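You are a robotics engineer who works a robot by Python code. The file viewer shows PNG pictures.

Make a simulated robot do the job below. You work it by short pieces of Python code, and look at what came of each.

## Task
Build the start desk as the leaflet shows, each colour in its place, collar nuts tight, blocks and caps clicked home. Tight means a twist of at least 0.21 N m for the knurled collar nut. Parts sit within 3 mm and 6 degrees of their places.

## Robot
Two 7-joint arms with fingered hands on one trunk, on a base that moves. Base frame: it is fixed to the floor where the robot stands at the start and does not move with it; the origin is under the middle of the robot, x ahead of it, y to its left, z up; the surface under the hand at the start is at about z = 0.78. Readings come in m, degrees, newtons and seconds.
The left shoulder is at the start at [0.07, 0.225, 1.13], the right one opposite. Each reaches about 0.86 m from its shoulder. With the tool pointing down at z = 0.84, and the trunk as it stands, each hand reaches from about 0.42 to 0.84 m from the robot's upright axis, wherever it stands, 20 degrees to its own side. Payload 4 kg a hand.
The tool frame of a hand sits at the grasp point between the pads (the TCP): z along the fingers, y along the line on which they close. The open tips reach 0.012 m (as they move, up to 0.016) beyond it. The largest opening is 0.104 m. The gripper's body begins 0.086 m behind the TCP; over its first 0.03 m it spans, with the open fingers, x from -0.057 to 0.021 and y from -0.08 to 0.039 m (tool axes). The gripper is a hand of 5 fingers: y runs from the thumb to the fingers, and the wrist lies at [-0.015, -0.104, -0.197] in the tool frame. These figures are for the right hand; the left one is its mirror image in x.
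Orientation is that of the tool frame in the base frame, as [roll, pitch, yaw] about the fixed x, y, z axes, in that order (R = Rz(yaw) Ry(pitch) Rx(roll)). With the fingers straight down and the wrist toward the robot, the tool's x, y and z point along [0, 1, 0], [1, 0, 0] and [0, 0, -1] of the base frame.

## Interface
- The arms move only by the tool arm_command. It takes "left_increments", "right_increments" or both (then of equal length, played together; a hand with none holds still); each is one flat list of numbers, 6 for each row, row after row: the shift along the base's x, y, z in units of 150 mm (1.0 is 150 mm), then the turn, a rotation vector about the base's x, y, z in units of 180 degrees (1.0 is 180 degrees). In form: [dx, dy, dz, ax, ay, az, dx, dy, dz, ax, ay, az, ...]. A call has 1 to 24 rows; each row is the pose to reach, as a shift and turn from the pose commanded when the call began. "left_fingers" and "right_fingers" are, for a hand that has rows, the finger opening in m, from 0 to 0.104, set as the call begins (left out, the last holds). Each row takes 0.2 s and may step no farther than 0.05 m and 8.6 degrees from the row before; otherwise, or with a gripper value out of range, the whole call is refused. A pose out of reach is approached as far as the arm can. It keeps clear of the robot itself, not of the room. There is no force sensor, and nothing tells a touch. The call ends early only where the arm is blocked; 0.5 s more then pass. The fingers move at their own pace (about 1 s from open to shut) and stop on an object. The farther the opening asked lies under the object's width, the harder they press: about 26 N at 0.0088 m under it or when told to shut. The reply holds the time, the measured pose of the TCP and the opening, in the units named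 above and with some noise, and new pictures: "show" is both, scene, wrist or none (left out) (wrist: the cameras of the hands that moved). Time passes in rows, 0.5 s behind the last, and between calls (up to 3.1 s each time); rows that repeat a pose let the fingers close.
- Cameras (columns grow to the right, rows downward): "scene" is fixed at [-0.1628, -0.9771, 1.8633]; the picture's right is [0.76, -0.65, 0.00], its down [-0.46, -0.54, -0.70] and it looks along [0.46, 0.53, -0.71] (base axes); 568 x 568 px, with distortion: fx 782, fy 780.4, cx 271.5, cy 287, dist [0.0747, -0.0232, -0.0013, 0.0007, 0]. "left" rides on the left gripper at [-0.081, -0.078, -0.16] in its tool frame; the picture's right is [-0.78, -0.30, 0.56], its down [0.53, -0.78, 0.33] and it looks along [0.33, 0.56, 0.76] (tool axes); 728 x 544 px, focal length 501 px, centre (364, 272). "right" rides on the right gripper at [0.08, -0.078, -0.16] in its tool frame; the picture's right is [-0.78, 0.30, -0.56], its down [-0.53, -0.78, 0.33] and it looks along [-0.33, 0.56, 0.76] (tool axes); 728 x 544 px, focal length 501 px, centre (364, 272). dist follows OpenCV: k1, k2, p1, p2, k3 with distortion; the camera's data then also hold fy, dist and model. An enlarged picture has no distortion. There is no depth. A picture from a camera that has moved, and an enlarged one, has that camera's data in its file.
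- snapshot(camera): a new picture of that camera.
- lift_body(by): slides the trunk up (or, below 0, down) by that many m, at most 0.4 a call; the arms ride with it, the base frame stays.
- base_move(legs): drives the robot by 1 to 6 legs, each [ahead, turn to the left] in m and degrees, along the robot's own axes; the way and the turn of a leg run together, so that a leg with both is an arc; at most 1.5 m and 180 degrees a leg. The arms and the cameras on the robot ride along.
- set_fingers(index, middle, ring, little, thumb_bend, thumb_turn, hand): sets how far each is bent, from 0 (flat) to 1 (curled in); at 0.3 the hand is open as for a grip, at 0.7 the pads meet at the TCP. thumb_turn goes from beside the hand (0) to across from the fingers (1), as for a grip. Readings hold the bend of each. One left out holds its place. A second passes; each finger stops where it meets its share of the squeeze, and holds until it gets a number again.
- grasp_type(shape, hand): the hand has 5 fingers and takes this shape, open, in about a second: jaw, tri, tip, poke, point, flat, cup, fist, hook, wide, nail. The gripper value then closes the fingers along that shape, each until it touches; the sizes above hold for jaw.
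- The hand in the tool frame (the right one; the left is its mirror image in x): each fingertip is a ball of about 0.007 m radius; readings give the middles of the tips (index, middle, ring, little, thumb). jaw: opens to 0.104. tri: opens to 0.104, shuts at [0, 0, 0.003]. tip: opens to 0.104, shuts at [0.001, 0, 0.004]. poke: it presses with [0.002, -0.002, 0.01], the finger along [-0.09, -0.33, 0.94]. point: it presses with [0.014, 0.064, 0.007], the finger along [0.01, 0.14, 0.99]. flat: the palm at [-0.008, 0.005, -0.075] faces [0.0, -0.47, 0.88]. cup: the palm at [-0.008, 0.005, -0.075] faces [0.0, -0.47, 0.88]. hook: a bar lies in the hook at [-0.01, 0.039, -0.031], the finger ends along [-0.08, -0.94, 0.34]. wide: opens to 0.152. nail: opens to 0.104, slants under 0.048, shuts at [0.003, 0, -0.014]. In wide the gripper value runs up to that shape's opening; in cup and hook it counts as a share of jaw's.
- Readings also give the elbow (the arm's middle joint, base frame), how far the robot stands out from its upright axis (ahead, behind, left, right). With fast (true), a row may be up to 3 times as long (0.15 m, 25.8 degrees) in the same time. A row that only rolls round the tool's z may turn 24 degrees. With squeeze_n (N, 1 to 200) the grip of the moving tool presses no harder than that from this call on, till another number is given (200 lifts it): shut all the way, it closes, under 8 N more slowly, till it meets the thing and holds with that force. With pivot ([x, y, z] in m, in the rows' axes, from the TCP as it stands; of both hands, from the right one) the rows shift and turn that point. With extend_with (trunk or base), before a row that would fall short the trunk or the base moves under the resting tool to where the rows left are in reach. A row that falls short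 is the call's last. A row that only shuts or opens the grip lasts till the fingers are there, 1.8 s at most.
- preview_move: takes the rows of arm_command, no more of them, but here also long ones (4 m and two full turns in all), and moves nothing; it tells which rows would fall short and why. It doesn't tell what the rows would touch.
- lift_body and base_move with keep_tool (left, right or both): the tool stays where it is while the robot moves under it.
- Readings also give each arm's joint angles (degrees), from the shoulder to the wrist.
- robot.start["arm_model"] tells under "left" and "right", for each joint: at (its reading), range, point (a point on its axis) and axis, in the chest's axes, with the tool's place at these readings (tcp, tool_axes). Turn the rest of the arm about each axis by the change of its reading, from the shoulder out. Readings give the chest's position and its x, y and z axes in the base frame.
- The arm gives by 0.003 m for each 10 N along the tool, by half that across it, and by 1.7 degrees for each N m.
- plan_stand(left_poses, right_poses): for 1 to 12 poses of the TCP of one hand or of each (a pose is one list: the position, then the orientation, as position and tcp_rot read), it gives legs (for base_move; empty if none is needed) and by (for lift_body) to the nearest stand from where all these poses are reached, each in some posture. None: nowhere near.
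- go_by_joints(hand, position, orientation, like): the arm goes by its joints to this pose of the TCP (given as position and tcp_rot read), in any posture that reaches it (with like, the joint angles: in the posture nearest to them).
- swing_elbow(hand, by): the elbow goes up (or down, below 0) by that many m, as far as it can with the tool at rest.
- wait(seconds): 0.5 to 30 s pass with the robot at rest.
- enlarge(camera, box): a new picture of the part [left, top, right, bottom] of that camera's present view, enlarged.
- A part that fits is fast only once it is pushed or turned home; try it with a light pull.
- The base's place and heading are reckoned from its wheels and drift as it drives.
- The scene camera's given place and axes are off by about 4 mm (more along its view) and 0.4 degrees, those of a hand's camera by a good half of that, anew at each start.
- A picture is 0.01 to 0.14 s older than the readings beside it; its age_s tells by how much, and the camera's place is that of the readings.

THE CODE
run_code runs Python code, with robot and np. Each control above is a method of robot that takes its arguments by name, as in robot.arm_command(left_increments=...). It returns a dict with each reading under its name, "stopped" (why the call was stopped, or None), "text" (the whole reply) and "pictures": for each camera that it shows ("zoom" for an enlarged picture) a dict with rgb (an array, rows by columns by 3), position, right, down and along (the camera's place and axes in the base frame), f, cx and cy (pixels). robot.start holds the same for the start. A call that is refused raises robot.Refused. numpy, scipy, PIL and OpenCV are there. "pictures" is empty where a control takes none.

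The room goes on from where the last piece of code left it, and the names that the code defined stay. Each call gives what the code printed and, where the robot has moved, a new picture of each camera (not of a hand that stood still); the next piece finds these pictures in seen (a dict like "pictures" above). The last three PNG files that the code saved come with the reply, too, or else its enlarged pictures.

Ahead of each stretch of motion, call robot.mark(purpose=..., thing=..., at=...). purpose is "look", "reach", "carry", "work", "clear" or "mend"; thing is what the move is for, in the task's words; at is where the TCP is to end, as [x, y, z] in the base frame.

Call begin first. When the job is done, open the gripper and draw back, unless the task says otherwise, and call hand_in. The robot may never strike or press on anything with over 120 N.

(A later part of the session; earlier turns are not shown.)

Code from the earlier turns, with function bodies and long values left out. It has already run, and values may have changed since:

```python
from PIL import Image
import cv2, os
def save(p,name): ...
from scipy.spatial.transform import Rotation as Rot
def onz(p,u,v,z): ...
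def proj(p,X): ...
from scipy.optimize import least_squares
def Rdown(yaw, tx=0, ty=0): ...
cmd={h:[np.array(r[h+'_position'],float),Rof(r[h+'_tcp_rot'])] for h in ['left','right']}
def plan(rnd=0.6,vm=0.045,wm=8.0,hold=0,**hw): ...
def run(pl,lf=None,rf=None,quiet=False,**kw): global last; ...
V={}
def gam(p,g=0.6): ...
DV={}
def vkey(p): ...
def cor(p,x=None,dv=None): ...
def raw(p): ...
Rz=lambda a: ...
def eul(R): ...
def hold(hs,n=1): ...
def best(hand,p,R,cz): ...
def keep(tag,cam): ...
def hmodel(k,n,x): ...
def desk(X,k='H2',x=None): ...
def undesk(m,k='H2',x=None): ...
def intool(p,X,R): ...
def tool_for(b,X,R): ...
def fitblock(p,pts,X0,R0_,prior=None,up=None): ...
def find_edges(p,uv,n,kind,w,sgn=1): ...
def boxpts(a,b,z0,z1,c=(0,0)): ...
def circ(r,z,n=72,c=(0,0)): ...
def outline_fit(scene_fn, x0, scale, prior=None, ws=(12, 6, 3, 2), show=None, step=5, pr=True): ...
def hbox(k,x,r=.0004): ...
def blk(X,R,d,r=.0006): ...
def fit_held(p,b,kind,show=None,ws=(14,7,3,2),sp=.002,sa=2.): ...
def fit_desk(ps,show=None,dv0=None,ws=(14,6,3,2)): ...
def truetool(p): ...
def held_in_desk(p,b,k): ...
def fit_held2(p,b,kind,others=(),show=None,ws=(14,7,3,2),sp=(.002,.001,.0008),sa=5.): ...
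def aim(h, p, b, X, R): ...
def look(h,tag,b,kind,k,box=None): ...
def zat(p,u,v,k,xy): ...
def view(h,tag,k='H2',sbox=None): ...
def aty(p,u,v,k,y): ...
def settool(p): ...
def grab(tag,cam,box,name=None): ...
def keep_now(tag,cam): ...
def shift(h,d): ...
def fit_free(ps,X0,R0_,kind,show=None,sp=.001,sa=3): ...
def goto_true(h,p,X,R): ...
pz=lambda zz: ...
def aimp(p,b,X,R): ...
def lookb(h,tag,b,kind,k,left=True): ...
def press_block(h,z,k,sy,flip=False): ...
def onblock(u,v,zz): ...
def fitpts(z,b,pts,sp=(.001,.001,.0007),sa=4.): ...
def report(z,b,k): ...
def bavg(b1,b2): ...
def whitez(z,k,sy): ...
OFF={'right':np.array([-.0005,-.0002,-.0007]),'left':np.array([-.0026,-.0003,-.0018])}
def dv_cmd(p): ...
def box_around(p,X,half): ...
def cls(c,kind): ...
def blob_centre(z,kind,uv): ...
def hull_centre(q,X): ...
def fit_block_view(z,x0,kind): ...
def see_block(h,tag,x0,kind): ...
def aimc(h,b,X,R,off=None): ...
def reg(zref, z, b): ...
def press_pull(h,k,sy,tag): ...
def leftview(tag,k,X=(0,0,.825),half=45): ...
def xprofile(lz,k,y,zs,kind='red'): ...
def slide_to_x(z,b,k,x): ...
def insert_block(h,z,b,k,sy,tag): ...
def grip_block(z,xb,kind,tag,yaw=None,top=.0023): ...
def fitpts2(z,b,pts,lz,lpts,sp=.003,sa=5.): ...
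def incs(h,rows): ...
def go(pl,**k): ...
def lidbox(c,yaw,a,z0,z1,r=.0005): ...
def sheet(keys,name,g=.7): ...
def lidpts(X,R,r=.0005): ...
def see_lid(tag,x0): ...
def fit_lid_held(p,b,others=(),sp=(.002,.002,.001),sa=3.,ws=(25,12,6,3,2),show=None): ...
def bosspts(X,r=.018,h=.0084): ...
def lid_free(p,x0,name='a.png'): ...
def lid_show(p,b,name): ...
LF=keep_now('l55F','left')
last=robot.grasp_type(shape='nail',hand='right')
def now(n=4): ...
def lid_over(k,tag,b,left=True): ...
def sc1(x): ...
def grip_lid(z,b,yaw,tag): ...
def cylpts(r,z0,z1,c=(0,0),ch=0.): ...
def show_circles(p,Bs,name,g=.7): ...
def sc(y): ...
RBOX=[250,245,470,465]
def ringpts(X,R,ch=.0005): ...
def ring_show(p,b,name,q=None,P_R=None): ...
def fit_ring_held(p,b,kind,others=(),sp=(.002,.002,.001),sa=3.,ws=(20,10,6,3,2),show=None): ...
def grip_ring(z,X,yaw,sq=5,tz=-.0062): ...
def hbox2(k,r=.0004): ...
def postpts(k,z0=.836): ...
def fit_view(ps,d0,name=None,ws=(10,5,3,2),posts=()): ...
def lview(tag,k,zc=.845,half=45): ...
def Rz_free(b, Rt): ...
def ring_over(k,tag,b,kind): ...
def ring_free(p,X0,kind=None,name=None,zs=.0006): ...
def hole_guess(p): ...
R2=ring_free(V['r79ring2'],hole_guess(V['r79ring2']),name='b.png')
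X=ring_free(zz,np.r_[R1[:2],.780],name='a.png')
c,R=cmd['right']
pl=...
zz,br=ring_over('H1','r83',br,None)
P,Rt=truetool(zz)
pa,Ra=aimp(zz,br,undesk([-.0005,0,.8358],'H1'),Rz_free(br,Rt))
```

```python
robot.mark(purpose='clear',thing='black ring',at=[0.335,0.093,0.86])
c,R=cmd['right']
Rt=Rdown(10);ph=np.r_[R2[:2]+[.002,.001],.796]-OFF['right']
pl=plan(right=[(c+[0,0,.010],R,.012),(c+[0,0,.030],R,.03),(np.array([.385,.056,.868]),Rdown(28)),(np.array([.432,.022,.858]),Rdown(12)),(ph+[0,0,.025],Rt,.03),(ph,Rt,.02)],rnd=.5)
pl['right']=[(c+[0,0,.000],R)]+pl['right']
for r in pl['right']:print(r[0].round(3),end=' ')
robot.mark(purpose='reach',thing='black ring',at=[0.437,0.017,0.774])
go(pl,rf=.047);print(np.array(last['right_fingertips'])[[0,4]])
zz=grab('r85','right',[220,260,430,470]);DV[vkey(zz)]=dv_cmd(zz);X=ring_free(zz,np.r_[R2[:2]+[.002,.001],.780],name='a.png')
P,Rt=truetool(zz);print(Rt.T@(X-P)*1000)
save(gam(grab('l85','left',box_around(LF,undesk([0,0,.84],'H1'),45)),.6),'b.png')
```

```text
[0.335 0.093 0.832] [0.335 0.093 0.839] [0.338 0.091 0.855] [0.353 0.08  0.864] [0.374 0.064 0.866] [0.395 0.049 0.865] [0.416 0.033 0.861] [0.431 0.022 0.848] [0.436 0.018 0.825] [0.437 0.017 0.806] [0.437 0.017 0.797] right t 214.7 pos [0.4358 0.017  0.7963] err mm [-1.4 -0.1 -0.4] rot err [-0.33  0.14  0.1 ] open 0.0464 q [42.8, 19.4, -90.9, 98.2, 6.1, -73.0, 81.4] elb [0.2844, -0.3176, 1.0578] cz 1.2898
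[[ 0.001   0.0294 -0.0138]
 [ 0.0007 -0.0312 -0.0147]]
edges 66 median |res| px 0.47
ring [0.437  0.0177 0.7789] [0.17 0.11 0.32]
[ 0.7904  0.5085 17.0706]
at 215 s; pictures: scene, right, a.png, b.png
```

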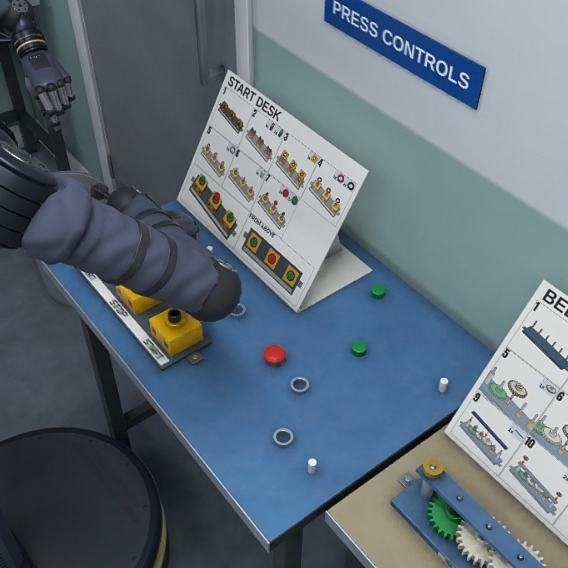

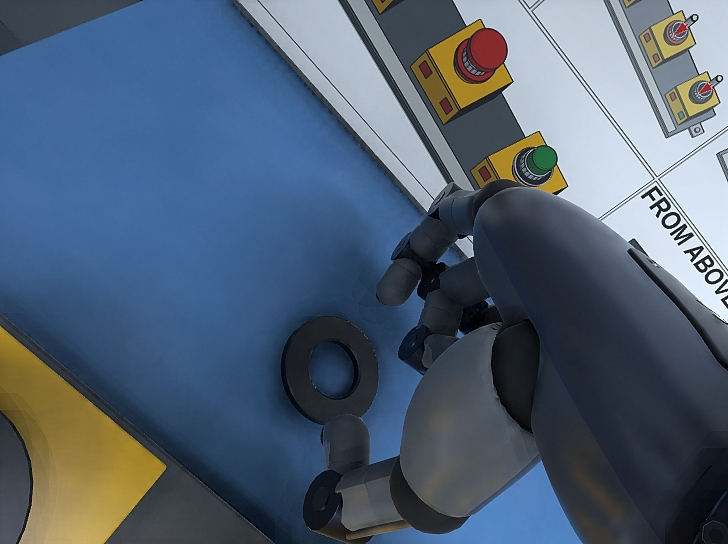

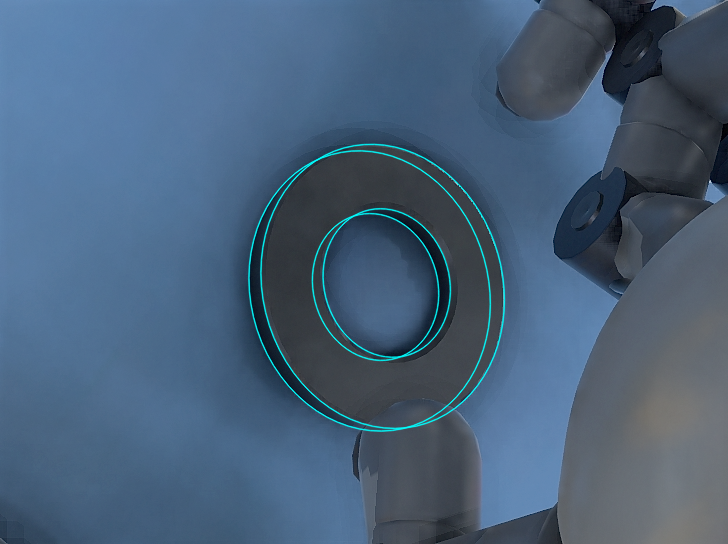

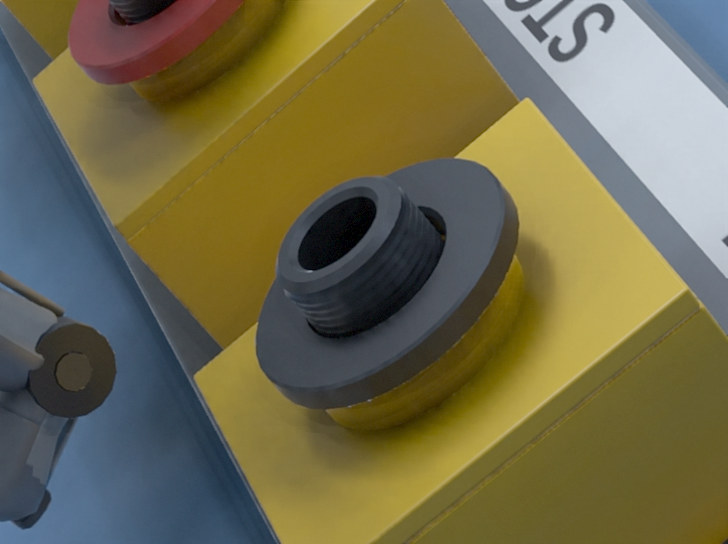

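```python
br=grip_ring(zz,np.array([.4365,.0179,.7797]),10,tz=-.0068)
robot.mark(purpose='carry',thing='black ring',at=[0.318,-0.156,0.83])
c,R=cmd['right']
run({'right':[(c+[0,0,d],R) for d in (.004,.012,.020)]});print(np.array(last['right_fingertips'])[[0,4]])
zz=grab('r86','right',RBOX);DV[vkey(zz)]=dv_cmd(zz);br=fit_ring_held(zz,(np.array([.0016,-.0002,-.004]),br[1]),None,ws=(12,6,3,2));ring_show(zz,br,'a.png')
```

```text
right t 215.7 pos [0.437  0.0187 0.7744] err mm [-0.4  1.8  0.8] rot err [0.34 0.01 0.12] open 0.0464 q [41.8, 18.8, -92.1, 94.5, 4.6, -69.3, 83.0] elb [0.2834, -0.3145, 1.0505] cz 1.288
[[ 0.001   0.0294 -0.0138]
 [ 0.0016 -0.0314 -0.0142]]
right t 216.8 pos [0.4375 0.0162 0.7733] err mm [ 0.1 -0.7 -0.3] rot err [0.13 0.07 0.12] open 0.0365 q [41.9, 18.8, -92.1, 94.6, 4.7, -69.4, 83.0] elb [0.2834, -0.3145, 1.0505] cz 1.2881
[[ 0.0024  0.0255 -0.0126]
 [ 0.0015 -0.0283 -0.0149]]
right t 217.9 pos [0.4365 0.018  0.7941] err mm [-0.9  1.1  0.5] rot err [0.13 0.07 0.12] open 0.0363 q [42.8, 19.6, -91.0, 98.1, 6.1, -72.1, 81.8] elb [0.2863, -0.3175, 1.0571] cz 1.2881
[[ 0.0024  0.0255 -0.0126]
 [ 0.0015 -0.0266 -0.0148]]
edges 65 median |res| px 0.31
ring shift mm [-1.14  0.28  0.68] [-0.38  0.29] +- [0.24 0.21 0.43] [0.53 0.43] at [ 0.46  0.08 -3.32] tilt in world [-0.2  0.3]
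at 218 s; pictures: scene, right, a.png
```

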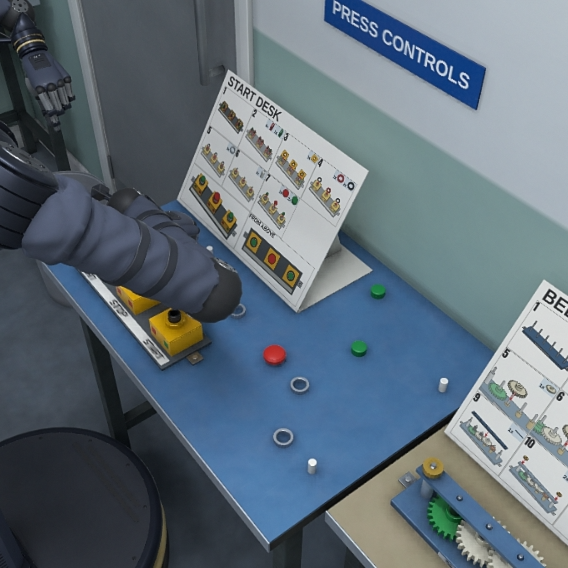

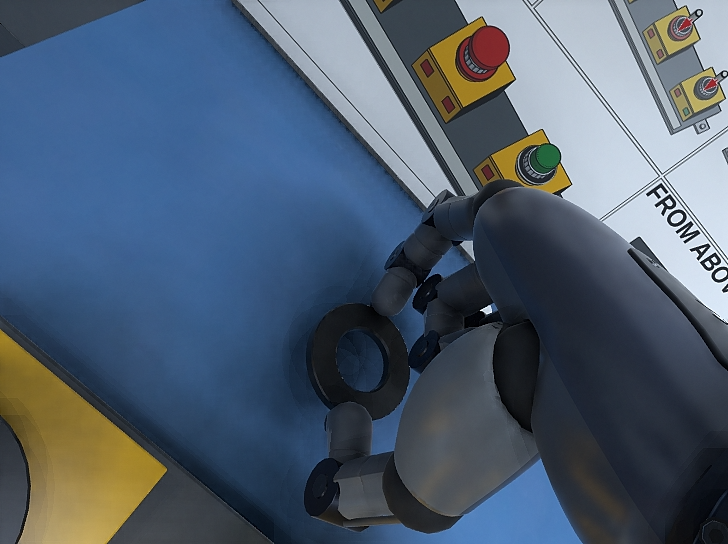

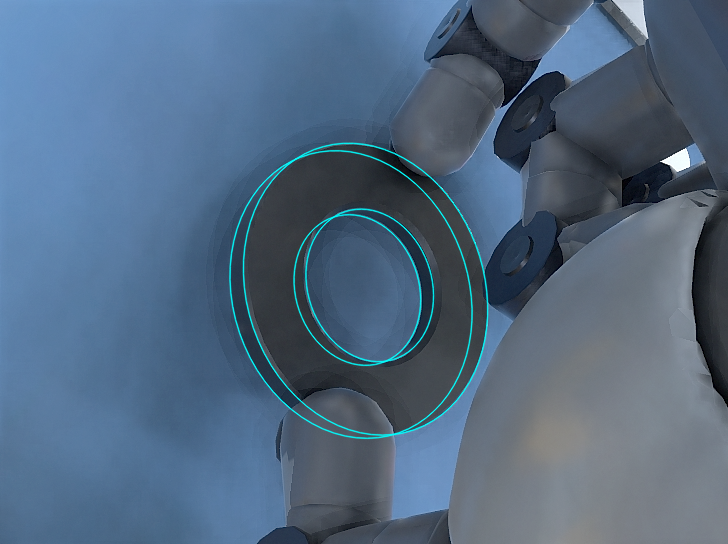

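```python
pa,Ra=aimc('right',br,undesk([0,0,.857],'H3'),Rz_free(br,Rdown(30)),off=np.array([-.001,-.0012,-.0007]));print(pa,eul(Ra))
c,R=cmd['right']
pl=plan(right=[(c+[0,-.002,.045],R),(np.array([.41,-.03,.868]),Rdown(16)),(pa+[.015,.022,.014],Ra),(pa+[0,0,.008],Ra,.02),(pa,Ra,.012)],rnd=.6,vm=.035)
for r in pl['right']:print(r[0].round(3),end=' ')
go(pl)
zz,br=ring_over('H3','r87',br,None)
```

```text
[ 0.3189 -0.1555  0.8544] [179.7  -0.3 120. ]
[0.437 0.016 0.81 ] [0.433 0.007 0.837] [ 0.42  -0.014  0.856] [ 0.402 -0.041  0.866] [ 0.382 -0.068  0.868] [ 0.361 -0.096  0.868] [ 0.342 -0.123  0.868] [ 0.327 -0.143  0.865] [ 0.32  -0.154  0.859] [ 0.319 -0.156  0.854] right t 220.3 pos [ 0.3194 -0.1553  0.8547] err mm [0.5 0.2 0.3] rot err [-0.09  0.12 -0.  ] open 0.0363 q [42.3, 62.2, -98.4, 133.2, 0.5, -52.9, 69.4] elb [0.1855, -0.5077, 1.1599] cz 1.2902
edges 65 median |res| px 0.27
ring shift mm [ 0.02 -0.03 -0.02] [-0.53 -0.18] +- [0.17 0.17 0.31] [0.47 0.43] at [ 0.48  0.05 -3.34] tilt in world [-0.6 -0.1]
edges 168 median |res| px 0.15
view mm [ 0.3  -1.69 -0.4 ] [-0.02 -0.01 -0.16] +- [0.23 0.12 0.19]
right cam: ring in desk [  0.82  -0.62 856.62] [-0.6 -0.1 23.6]
edges 367 median |res| px 0.28
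view mm [-0.56 -0.01  1.16] [ 0.19 -0.1   0.04] +- [0.27 0.34 0.51]
at 220 s; pictures: scene, right, c.png, a.png, b.png
```

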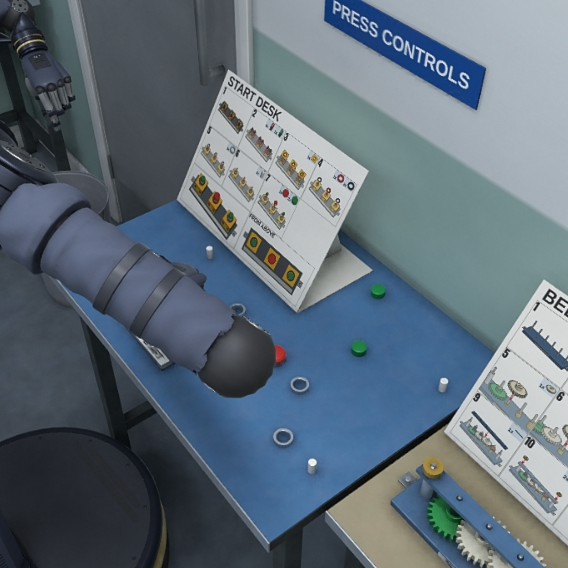

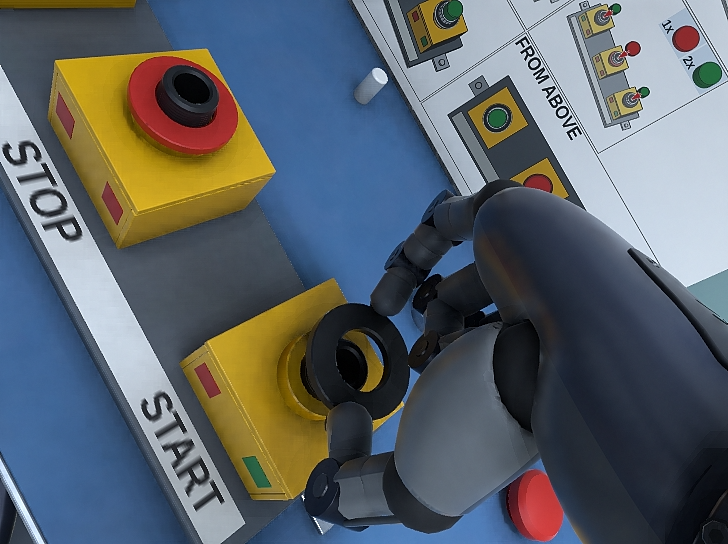

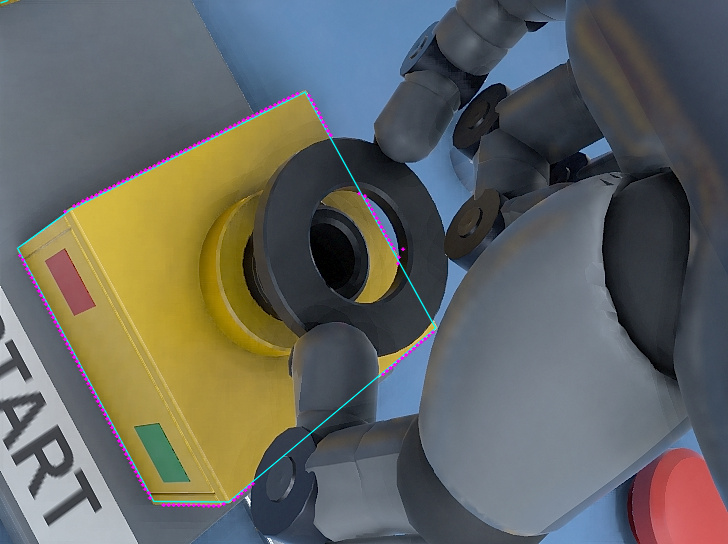

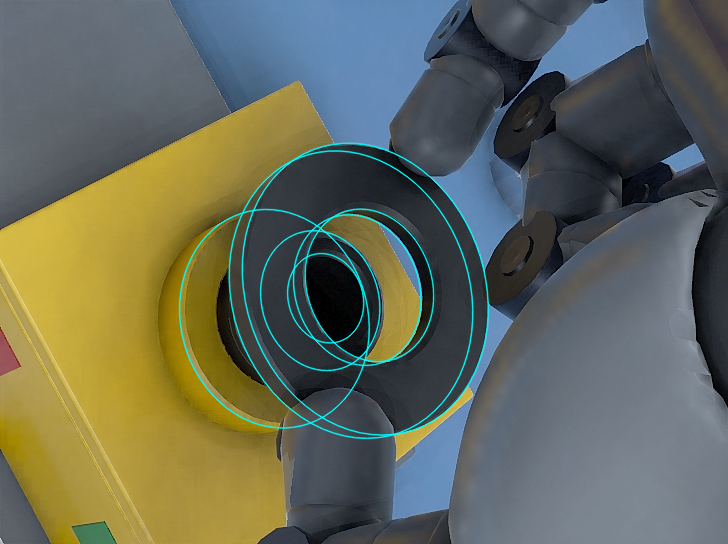

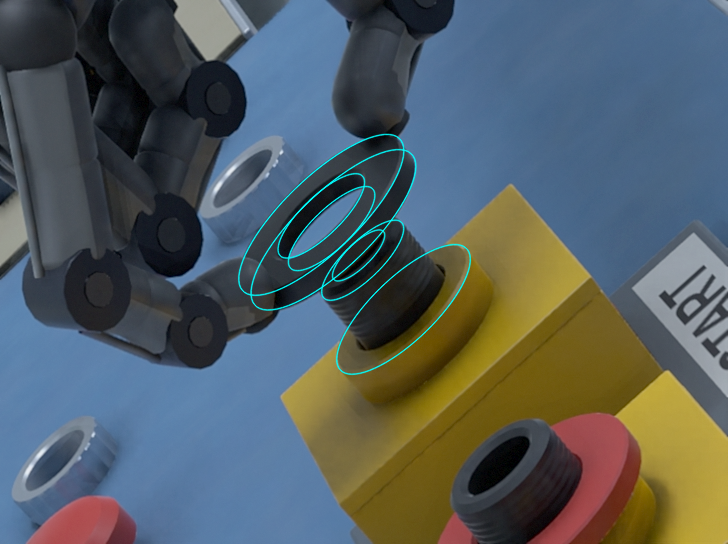

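```python
P,Rt=truetool(zz)
pa,Ra=aimp(zz,br,undesk([0,0,.835],'H3'),Rz_free(br,Rt))
go(plan(right=[(pa+[0,0,.019],Ra,.004),(pa+[0,0,.010],Ra,.004),(pa,Ra,.006)],rnd=.3));print(np.array(last['right_fingertips'])[[0,4]])
save(gam(grab('l88','left',box_around(LF,undesk([0,0,.84],'H3'),45)),.6),'a.png');save(gam(grab('r88','right',RBOX),.6),'b.png')
save(grab('s88','scene',[180,90,320,230]),'c.png')
```

```text
right t 221.9 pos [ 0.3181 -0.1542  0.8318] err mm [-0.   0.6 -1. ] rot err [ 0.04 -0.14 -0.  ] open 0.0364 q [39.6, 60.9, -98.2, 129.6, -2.7, -50.2, 71.1] elb [0.1817, -0.504, 1.1514] cz 1.2902
[[ 0.0024  0.0255 -0.0126]
 [ 0.0018 -0.0271 -0.0155]]
at 222 s; pictures: scene, right, a.png, b.png, c.png
```

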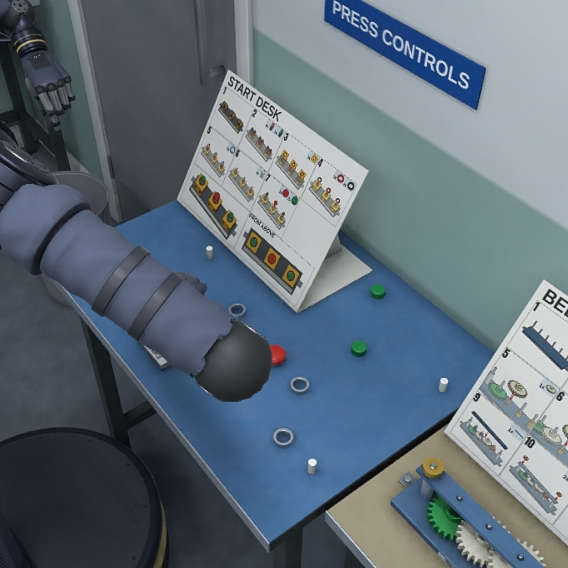

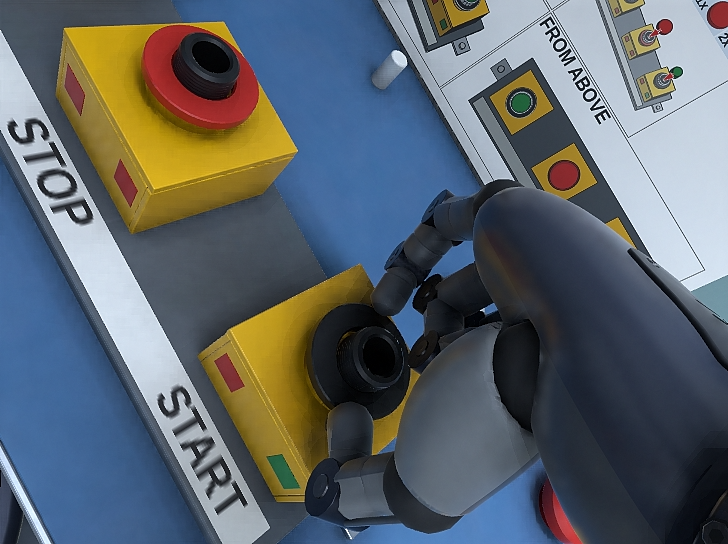

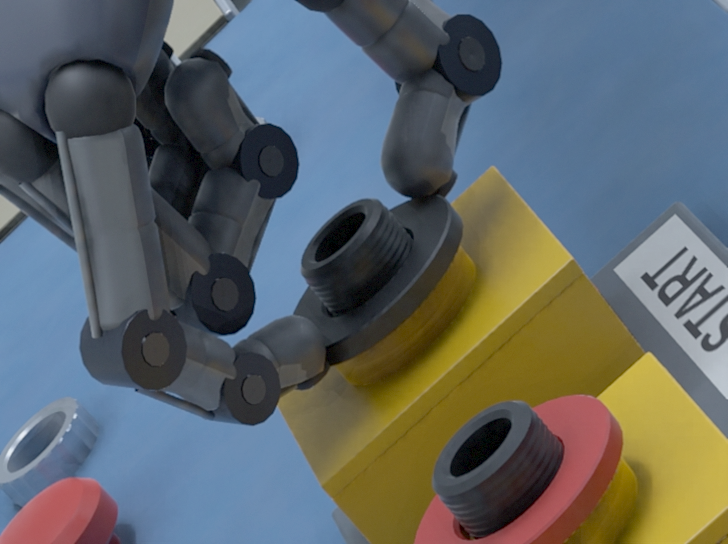

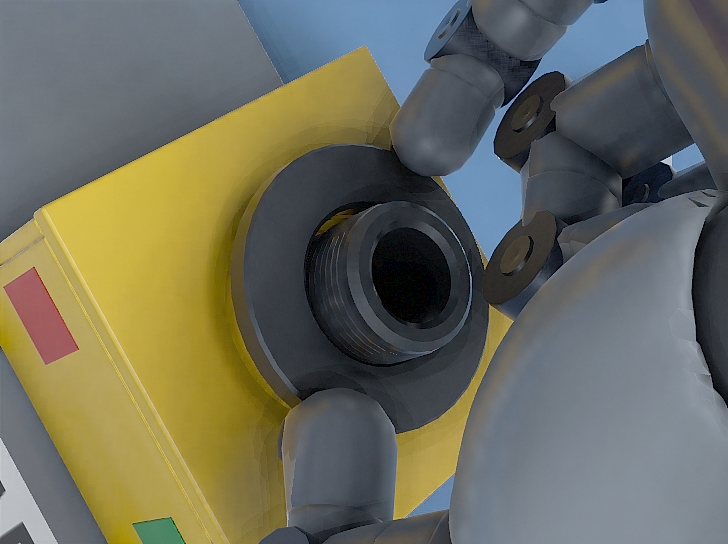

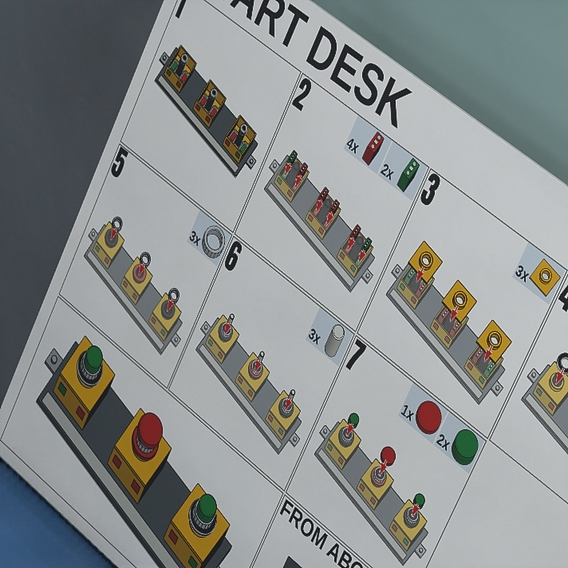

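```python
sheet(['r31nut','r31nut2','r10n','s_nut1','s_nut2','s_nut3'],'a.png');print([(k,V[k]['position'],V[k]['f']) for k in ['r31nut','r31nut2','r10n']])
print(robot.start['arm_model']['right'])
```

```text
Traceback (most recent call last):
  File "code164", line 1, in <module>
    sheet(['r31nut','r31nut2','r10n','s_nut1','s_nut2','s_nut3'],'a.png');print([(k,V[k]['position'],V[k]['f']) for k in ['r31nut','r31nut2','r10n']])
    ~~~~~^^^^^^^^^^^^^^^^^^^^^^^^^^^^^^^^^^^^^^^^^^^^^^^^^^^^^^^^^^^^^^^^
  File "code111", line 10, in sheet
    Image.fromarray(np.vstack([np.hstack(ims[i:i+n]) for i in range(0,len(ims),n)])).save(name)
                    ~~~~~~~~~^^^^^^^^^^^^^^^^^^^^^^^^^^^^^^^^^^^^^^^^^^^^^^^^^^^^^^
ValueError: all the input array dimensions except for the concatenation axis must match exactly, but along dimension 1, the array at index 0 has size 1440 and the array at index 1 has size 1125
at 222 s; pictures: none, as the robot has not moved
```

```python
sheet(['r31nut','r31nut2','r10n'],'a.png');sheet(['s_nut1','s_nut2','s_nut3'],'b.png');print([(k,V[k]['position'],V[k]['f']) for k in ['r31nut','r31nut2','r10n']])
print(robot.start['arm_model']['right'])
```

```text
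[('r31nut', array([ 0.2761, -0.4592,  0.9994]), 2370.5), ('r31nut2', array([ 0.2761, -0.4592,  0.9994]), 3029.0), ('r10n', array([ 0.2829, -0.1072,  1.0608]), 2478.2)]
{'at': [34.55, 114.06, -24.85, 122.41, 98.26, -54.91, 24.94], 'range': [[-66.0, 170.0], [-23.0, 147.0], [-147.0, 147.0], [2.0, 144.0], [-164.0, 164.0], [-115.0, 115.0], [-172.0, 172.0]], 'point': [[0.0698, -0.1548, 0.0001], [0.0698, -0.2248, 0.0001], [0.0469, -0.3152, 0.0334], [0.0128, -0.5295, 0.1149], [0.1124, -0.5126, 0.1215], [0.3102, -0.4399, 0.1189], [0.3433, -0.4399, 0.075]], 'axis': [[0.0, -1.0, 0.0002], [-0.8236, -0.0001, -0.5672], [-0.2312, -0.9131, 0.3359], [-0.1239, 0.3701, 0.9207], [0.9386, 0.3447, -0.0123], [0.3364, -0.9069, 0.2537], [0.602, -0.0001, -0.7985]], 'slides': [False, False, False, False, False, False, False], 'tcp': [0.4147, -0.4249, -0.0783], 'tool_axes': [[0.0004, 1.0, 0.0002], [1.0, -0.0004, 0.0002], [0.0002, 0.0002, -1.0]]}
at 222 s; pictures: a.png, b.png
```

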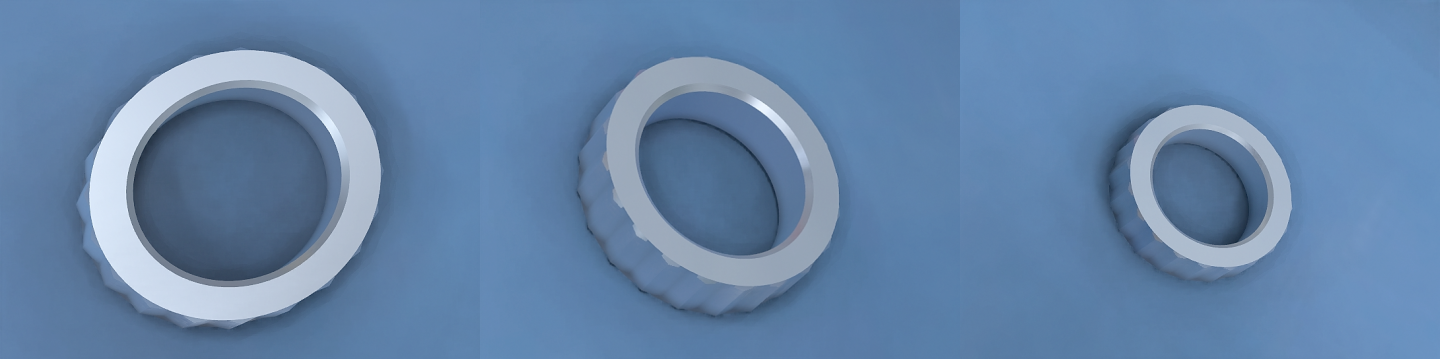

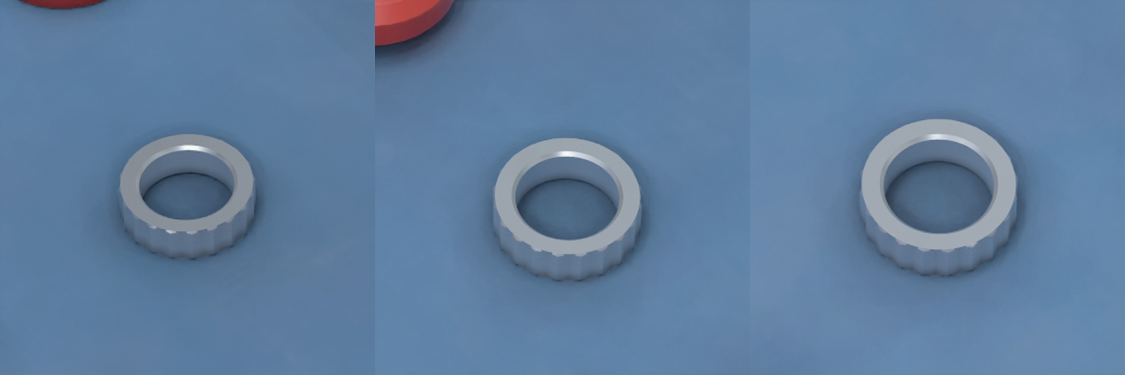

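```python
def circ_fit(fn,x0,scale,prior=None,ws=(12,6,3,2),show=None,pr=True):
    # fn(x) -> list of (picture, camera, closed ordered points, mask of usable points or None, kind, sign)
    x=np.array(x0,float);scale=np.array(scale,float)
    def nrm(uv):
        e=np.roll(uv,-1,0)-np.roll(uv,1,0);e/=np.linalg.norm(e,axis=1)[:,None];n=np.stack([e[:,1],-e[:,0]],1)
        return n*np.sign(((uv-uv.mean(0))*n).sum())
    for w in ws:
        M=[]
        for k,(p,q,X,m,kind,sgn) in enumerate(fn(x)):
            uv=proj(q,X);n=nrm(uv);I=np.arange(len(X)) if m is None else np.where(m)[0]
            if not len(I):continue
            t=find_edges(p,uv[I],n[I],kind,w,sgn);v=~np.isnan(t)
            if v.any():M.append((k,I[v],uv[I][v]+n[I][v]*t[v,None]))
        def f(y,rawres=False):
            sc=fn(y*scale);r=[]
            for k,I,m in M:
                uv=proj(sc[k][1],sc[k][2]);r.append(((m-uv[I])*nrm(uv)[I]).sum(1))
            r=np.concatenate(r)
            if rawres:return r
            s=max(w/5,.6);r=np.sign(r)*s*np.sqrt(np.log1p((r/s)**2))/2.5
            return r if prior is None else np.r_[r,prior(y*scale)]
        s=least_squares(f,x/scale,max_nfev=25);x=s.x*scale
    r=f(s.x,True);sd=np.sqrt(np.diag(np.linalg.pinv(s.jac.T@s.jac)))*scale*.6
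    if pr:print('edges',len(r),'median |res| px',np.median(np.abs(r)).round(2))
    for name,pp in (show or {}).items():
        sc=fn(x);im=np.ascontiguousarray(gam(pp,.7)['rgb']).copy()
        for p,q,X,m,kind,sgn in sc:
            if p is pp:cv2.polylines(im,[(proj(q,X)*16).astype(np.int32)],True,(0,255,255),1,cv2.LINE_AA,4)
        for k,I,m in M:
            if sc[k][0] is pp:
                for a in m:cv2.circle(im,(int(a[0]*16),int(a[1]*16)),20,(255,0,255),-1,cv2.LINE_AA,4)
        Image.fromarray(im).save(name)
    return x,sd
def far(q,X,c,lim=0.3):
    d=np.array(c[:2])-q['position'][:2];d/=np.linalg.norm(d);e=X[:,:2]-np.array(c[:2]);e/=np.linalg.norm(e,axis=1)[:,None];return e@d>lim
for tag,uv,nm in (('r31nut',(357,280),'a.png'),('r31nut2',(368,260),'b.png')):
    p=V[tag];q=cor(p,None,dv_cmd(p));X0=onz(q,*uv,.790)
    def fn(x):
        c=x[:2];A=circ(x[2],.78+x[3],c=c);B=circ(x[4],.78+x[3]-.001,c=c);C=circ(x[4],.781,c=c)
        return [(p,q,A,None,None,1),(p,q,B,~far(q,B,c,-.3),None,1),(p,q,C,far(q,C,c,.5),None,1)]
    x,sd=circ_fit(fn,[X0[0],X0[1],.017,.010,.0117],[1e-3]*5,ws=(12,6,3,2),show={nm:p});print(tag,x,sd)
NP={}
for k,uv in (('s_nut1',(283,278)),('s_nut2',(291,287)),('s_nut3',(287,280))):
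    NP[k]=onz(cor(V[k]),*uv,.790);print(k,NP[k])
```

```text
edges 118 median |res| px 0.76
r31nut [ 0.319  -0.4451  0.016   0.0106  0.0118] [0.     0.     0.     0.0003 0.    ]
edges 124 median |res| px 0.15
r31nut2 [ 0.4102 -0.3844  0.0159  0.0099  0.0115] [0.0001 0.     0.     0.0001 0.    ]
s_nut1 [ 0.4402 -0.1782  0.79  ]
s_nut2 [ 0.4121 -0.383   0.79  ]
s_nut3 [ 0.3193 -0.4455  0.79  ]
at 222 s; pictures: a.png, b.png
```

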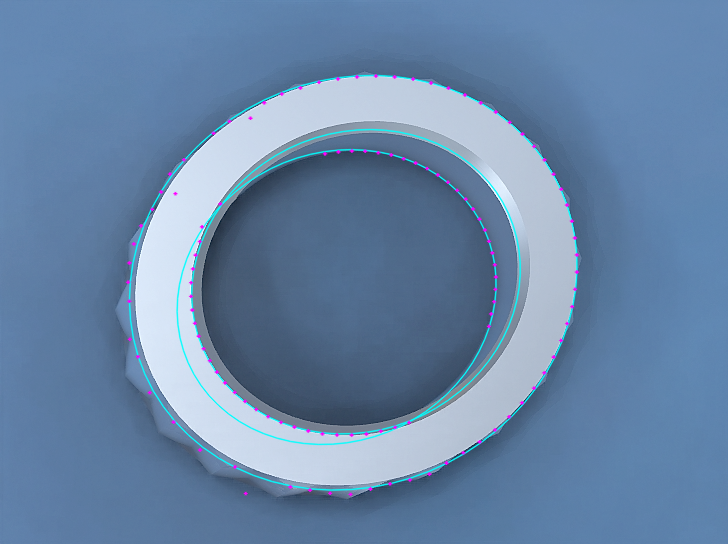

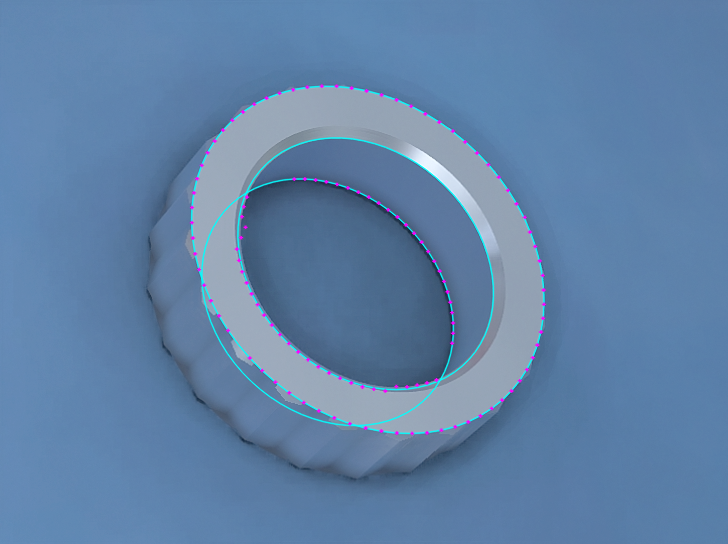

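```python
NO,NI,NH=.0160,.01135,.010
robot.mark(purpose='clear',thing='black ring',at=[0.318,-0.155,0.86])
c,R=cmd['right']
Rt=Rdown(45);XN=np.r_[NP['s_nut1'][:2],.780];ph=np.r_[XN[:2],.798]-OFF['right']
pl=plan(right=[(c+[0,0,.010],R,.012),(c+[0,0,.030],R,.03),(np.array([.385,-.167,.868]),Rdown(38)),(np.array([.432,-.177,.856]),Rt),(ph+[0,0,.025],Rt,.03),(ph,Rt,.02)],rnd=.5)
pl['right']=[(c+[0,0,.000],R)]+pl['right']
for r in pl['right']:print(r[0].round(3),end=' ')
robot.mark(purpose='reach',thing='collar nut',at=[0.440,-0.178,0.774])
go(pl,rf=.047);print(np.array(last['right_fingertips'])[[0,4]])
def nutfn(p,q,X,R):
    c=X[:2];A=circ(NO,NH)@R.T+X;B=circ(NI,NH-.0008)@R.T+X;C=circ(NI,.0008)@R.T+X
    return [(p,q,A,None,None,1),(p,q,B,~far(q,B,c,-.3),None,1),(p,q,C,far(q,C,c,.5),None,1)]
def nut_guess(p):
    g=cv2.GaussianBlur(p['rgb'],(0,0),2).astype(float);m=(g[...,0]>.72*g[...,2])&(g.sum(2)>1.05*np.median(g.sum(2)))
    n,l,st,ce=cv2.connectedComponentsWithStats(m.astype(np.uint8));best=None
    for j in range(1,n):
        if st[j,4]<1500:continue
        h=cv2.convexHull(np.argwhere(l==j)[:,::-1].astype(np.int32));M=cv2.moments(h);cc=np.array([M['m10'],M['m01']])/M['m00'];s=np.linalg.norm(cc-[390,270])
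        if best is None or s<best[0]:best=(s,cc)
    X=onz(cor(p),*best[1],.790);X[2]=.780;return X
def nut_free(p,X0,name='a.png',zs=.0005,ws=(14,7,3,2)):
    x,sd=circ_fit(lambda x:nutfn(p,cor(p),x,np.eye(3)),X0,[1e-3]*3,prior=lambda x:[(x[2]-X0[2])/zs*.6],ws=ws,show={name:p})
    P,Rt=truetool(p);print('nut',x,(sd*1000).round(2),'in tool',(Rt.T@(x-P)*1000).round(2));return x
zz=grab('r89','right',[240,280,430,450]);DV[vkey(zz)]=dv_cmd(zz);X=nut_free(zz,nut_guess(zz))
save(gam(grab('l89','left',box_around(LF,undesk([0,0,.84],'H3'),45)),.6),'b.png')
```

```text
[ 0.318 -0.155  0.833] [ 0.318 -0.155  0.84 ] [ 0.325 -0.156  0.856] [ 0.355 -0.162  0.865] [ 0.395 -0.169  0.864] [ 0.427 -0.176  0.851] [ 0.439 -0.178  0.828] [ 0.441 -0.178  0.808] [ 0.441 -0.178  0.799] right t 224.7 pos [ 0.4419 -0.176   0.7976] err mm [ 1.2  2.  -1.1] rot err [-0.14  0.14  0.1 ] open 0.0472 q [57.7, 53.6, -104.6, 103.5, 31.5, -24.1, 37.8] elb [0.2456, -0.4799, 1.1745] cz 1.2879
[[ 0.0009  0.0307 -0.014 ]
 [ 0.0008 -0.0307 -0.0153]]
edges 125 median |res| px 1.05
nut [ 0.439  -0.1761  0.7794] [0.2  0.04 0.3 ] in tool [ 2.28  0.61 18.61]
at 225 s; pictures: scene, right, a.png, b.png
```

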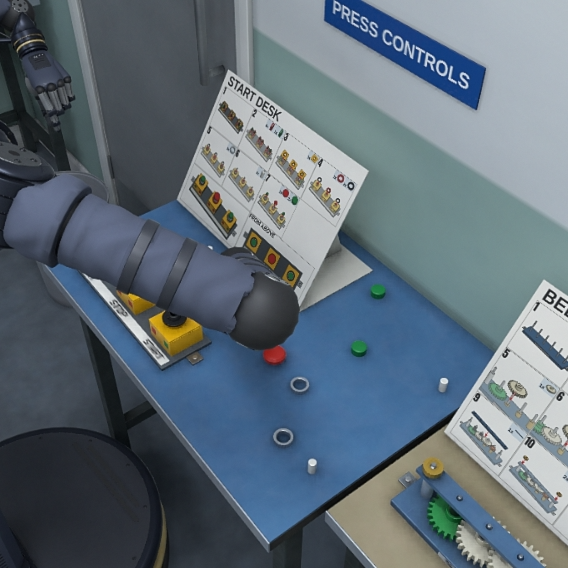

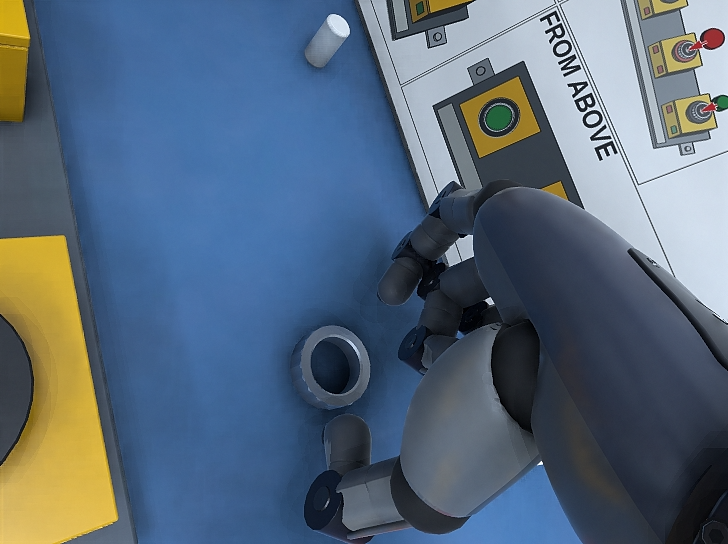

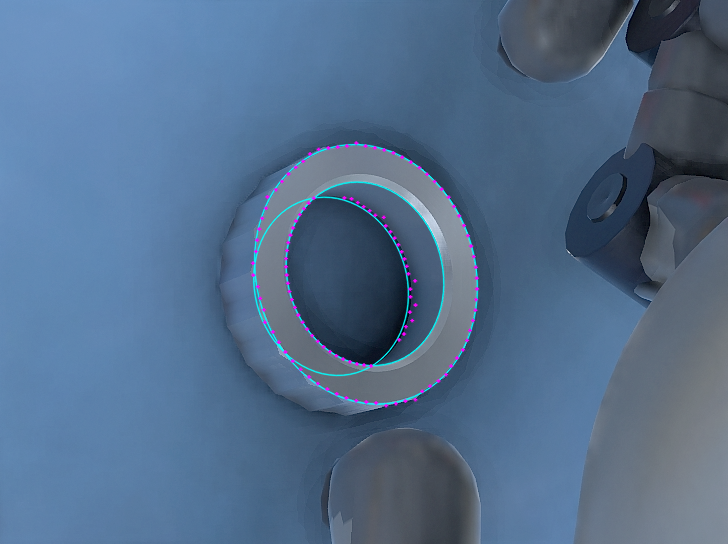

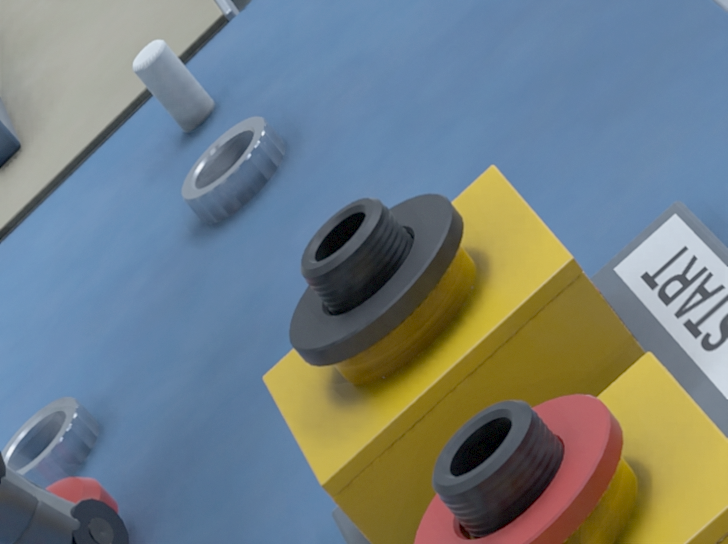

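```python
def pv(rows):
    t=robot.preview_move(right_increments=incs('right',rows))['text'];return t
for k in ('H1','H2','H3'):
    X_=undesk([0,0,.836],k);c=cmd['right'][0]
    for top in (180,200,220):
        rows=[(c+[0,0,.07],Rdown(45)),((c+X_)/2*[1,1,0]+[0,0,.87],Rdown((45+top)/2)),(X_+[0,0,.02],Rdown(top)),(X_,Rdown(top))]+[(X_,Rdown(y)) for y in np.arange(top-20,-41,-20)]
        print(k,top,len(rows),pv(rows).split('\n')[0][:330])
```

```text
H1 180 15 right hand would fall short: row 15 (row 15: the arm would meet the robot's body; short by 0.0 m and 8.0 degrees; another posture of the arm reaches the last pose; with extend_with the robot looks for a place from which the rows are in reach)
H1 200 16 right hand would fall short: row 16 (row 16: the arm would meet the robot's body; short by 0.0 m and 8.0 degrees; another posture of the arm reaches the last pose; with extend_with the robot looks for a place from which the rows are in reach)
H1 220 17 right hand would fall short: row 17 (row 17: the arm would meet the robot's body; short by 0.001 m and 8.0 degrees; another posture of the arm reaches the last pose; with extend_with the robot looks for a place from which the rows are in reach)
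H2 180 15 every row is in reach
H2 200 16 every row is in reach
H2 220 17 every row is in reach
H3 180 15 every row is in reach
H3 200 16 every row is in reach
H3 220 17 every row is in reach
at 225 s; pictures: scene
```

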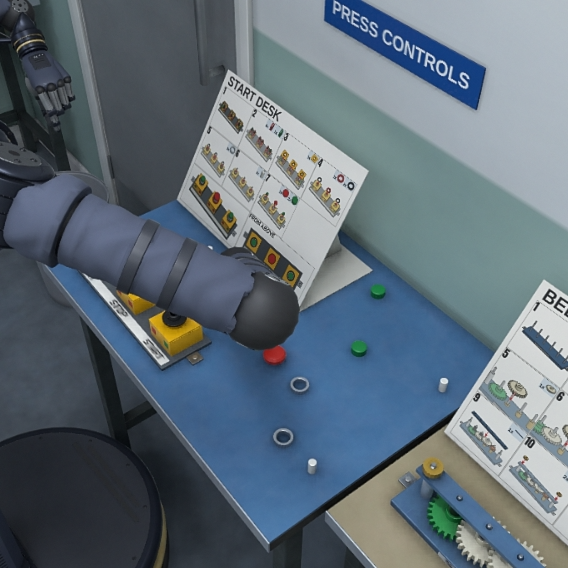

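```python
NBOX=[270,275,460,445]
def fit_nut_held(p,b,sp=(.002,.002,.001),sa=3.,ws=(12,6,3,2),name='a.png',bottom=True):
    P,Rt=truetool(p)
    def bp(x):return b[0]+x[:3],b[1]@Rot.from_rotvec(np.r_[x[3:],0]).as_matrix()
    def fn(x):
        t,R=bp(x);return nutfn(p,cor(p),P+Rt@t,Rt@R)[:3 if bottom else 2]
    sg=np.array(list(sp)+[np.radians(sa)]*2)
    x,sd=circ_fit(fn,np.zeros(5),sg,prior=lambda x:x/sg*.6,ws=ws,show={name:p})
    print('nut shift mm',(x[:3]*1000).round(2),np.degrees(x[3:]).round(2),'+-',(sd[:3]*1000).round(2),np.degrees(sd[3:]).round(2),'at',(bp(x)[0]*1000).round(2),'tilt in world',eul(Rt@bp(x)[1])[:2]);return bp(x)
def pick_nut(z,X,yaw,tag,dest):
    Rt=Rdown(yaw);t=np.array([.0016,-.0002,-.0058])
    pa,Ra_=goto_true('right',z,X-Rt@t,Rt)
    go(plan(right=[(pa+[0,0,.014],Ra_,.012),(pa,Ra_,.007)],rnd=.4),quiet=True);print(np.array(last['right_fingertips'])[[0,4]])
    run(hold(['right'],1),rf=0.,squeeze_n=12);print(np.array(last['right_fingertips'])[[0,4]])
    robot.mark(purpose='carry',thing='collar nut',at=[float(v) for v in undesk([0,0,.84],dest).round(3)])
    c,R=cmd['right'];run({'right':[(c+[0,0,d],R) for d in (.004,.012,.022)]});print(np.array(last['right_fingertips'])[[0,4]])
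    zz=grab(tag,'right',NBOX);DV[vkey(zz)]=dv_cmd(zz)
    return zz,fit_nut_held(zz,(np.array([.0016,-.0002,-.0045]),Rt.T))
zz,bn=pick_nut(zz,np.array([.4388,-.1761,.7797]),45,'r90','H1')
save(gam(grab('l90','left',box_around(LF,np.r_[XN[:2],.81],45)),.6),'b.png')
```

```text
[[ 0.0009  0.0307 -0.014 ]
 [ 0.0008 -0.0307 -0.0153]]
right t 227.1 pos [ 0.4412 -0.1772  0.7757] err mm [ 0.6 -0.3  1.1] rot err [-0.01  0.01 -0.04] open 0.0269 q [53.7, 52.2, -102.9, 99.8, 28.2, -21.8, 38.8] elb [0.2422, -0.4726, 1.1563] cz 1.2879
[[ 0.0031  0.0203 -0.0148]
 [ 0.0023 -0.0231 -0.0146]]
right t 228.2 pos [ 0.4407 -0.1778  0.7972] err mm [ 0.1 -0.9  0.6] rot err [ 0.06 -0.06 -0.14] open 0.0254 q [57.9, 53.8, -105.4, 103.7, 29.5, -23.5, 39.8] elb [0.2434, -0.479, 1.1722] cz 1.2876
[[ 0.0033  0.0199 -0.0128]
 [ 0.0015 -0.0223 -0.0141]]
edges 112 median |res| px 0.76
nut shift mm [0.13 0.07 1.29] [ 0.7  -1.17] +- [0.27 0.22 0.42] [0.4  0.32] at [ 1.73 -0.13 -3.21] tilt in world [ 0.8 -1.3]
at 228 s; pictures: scene, right, a.png, b.png
```

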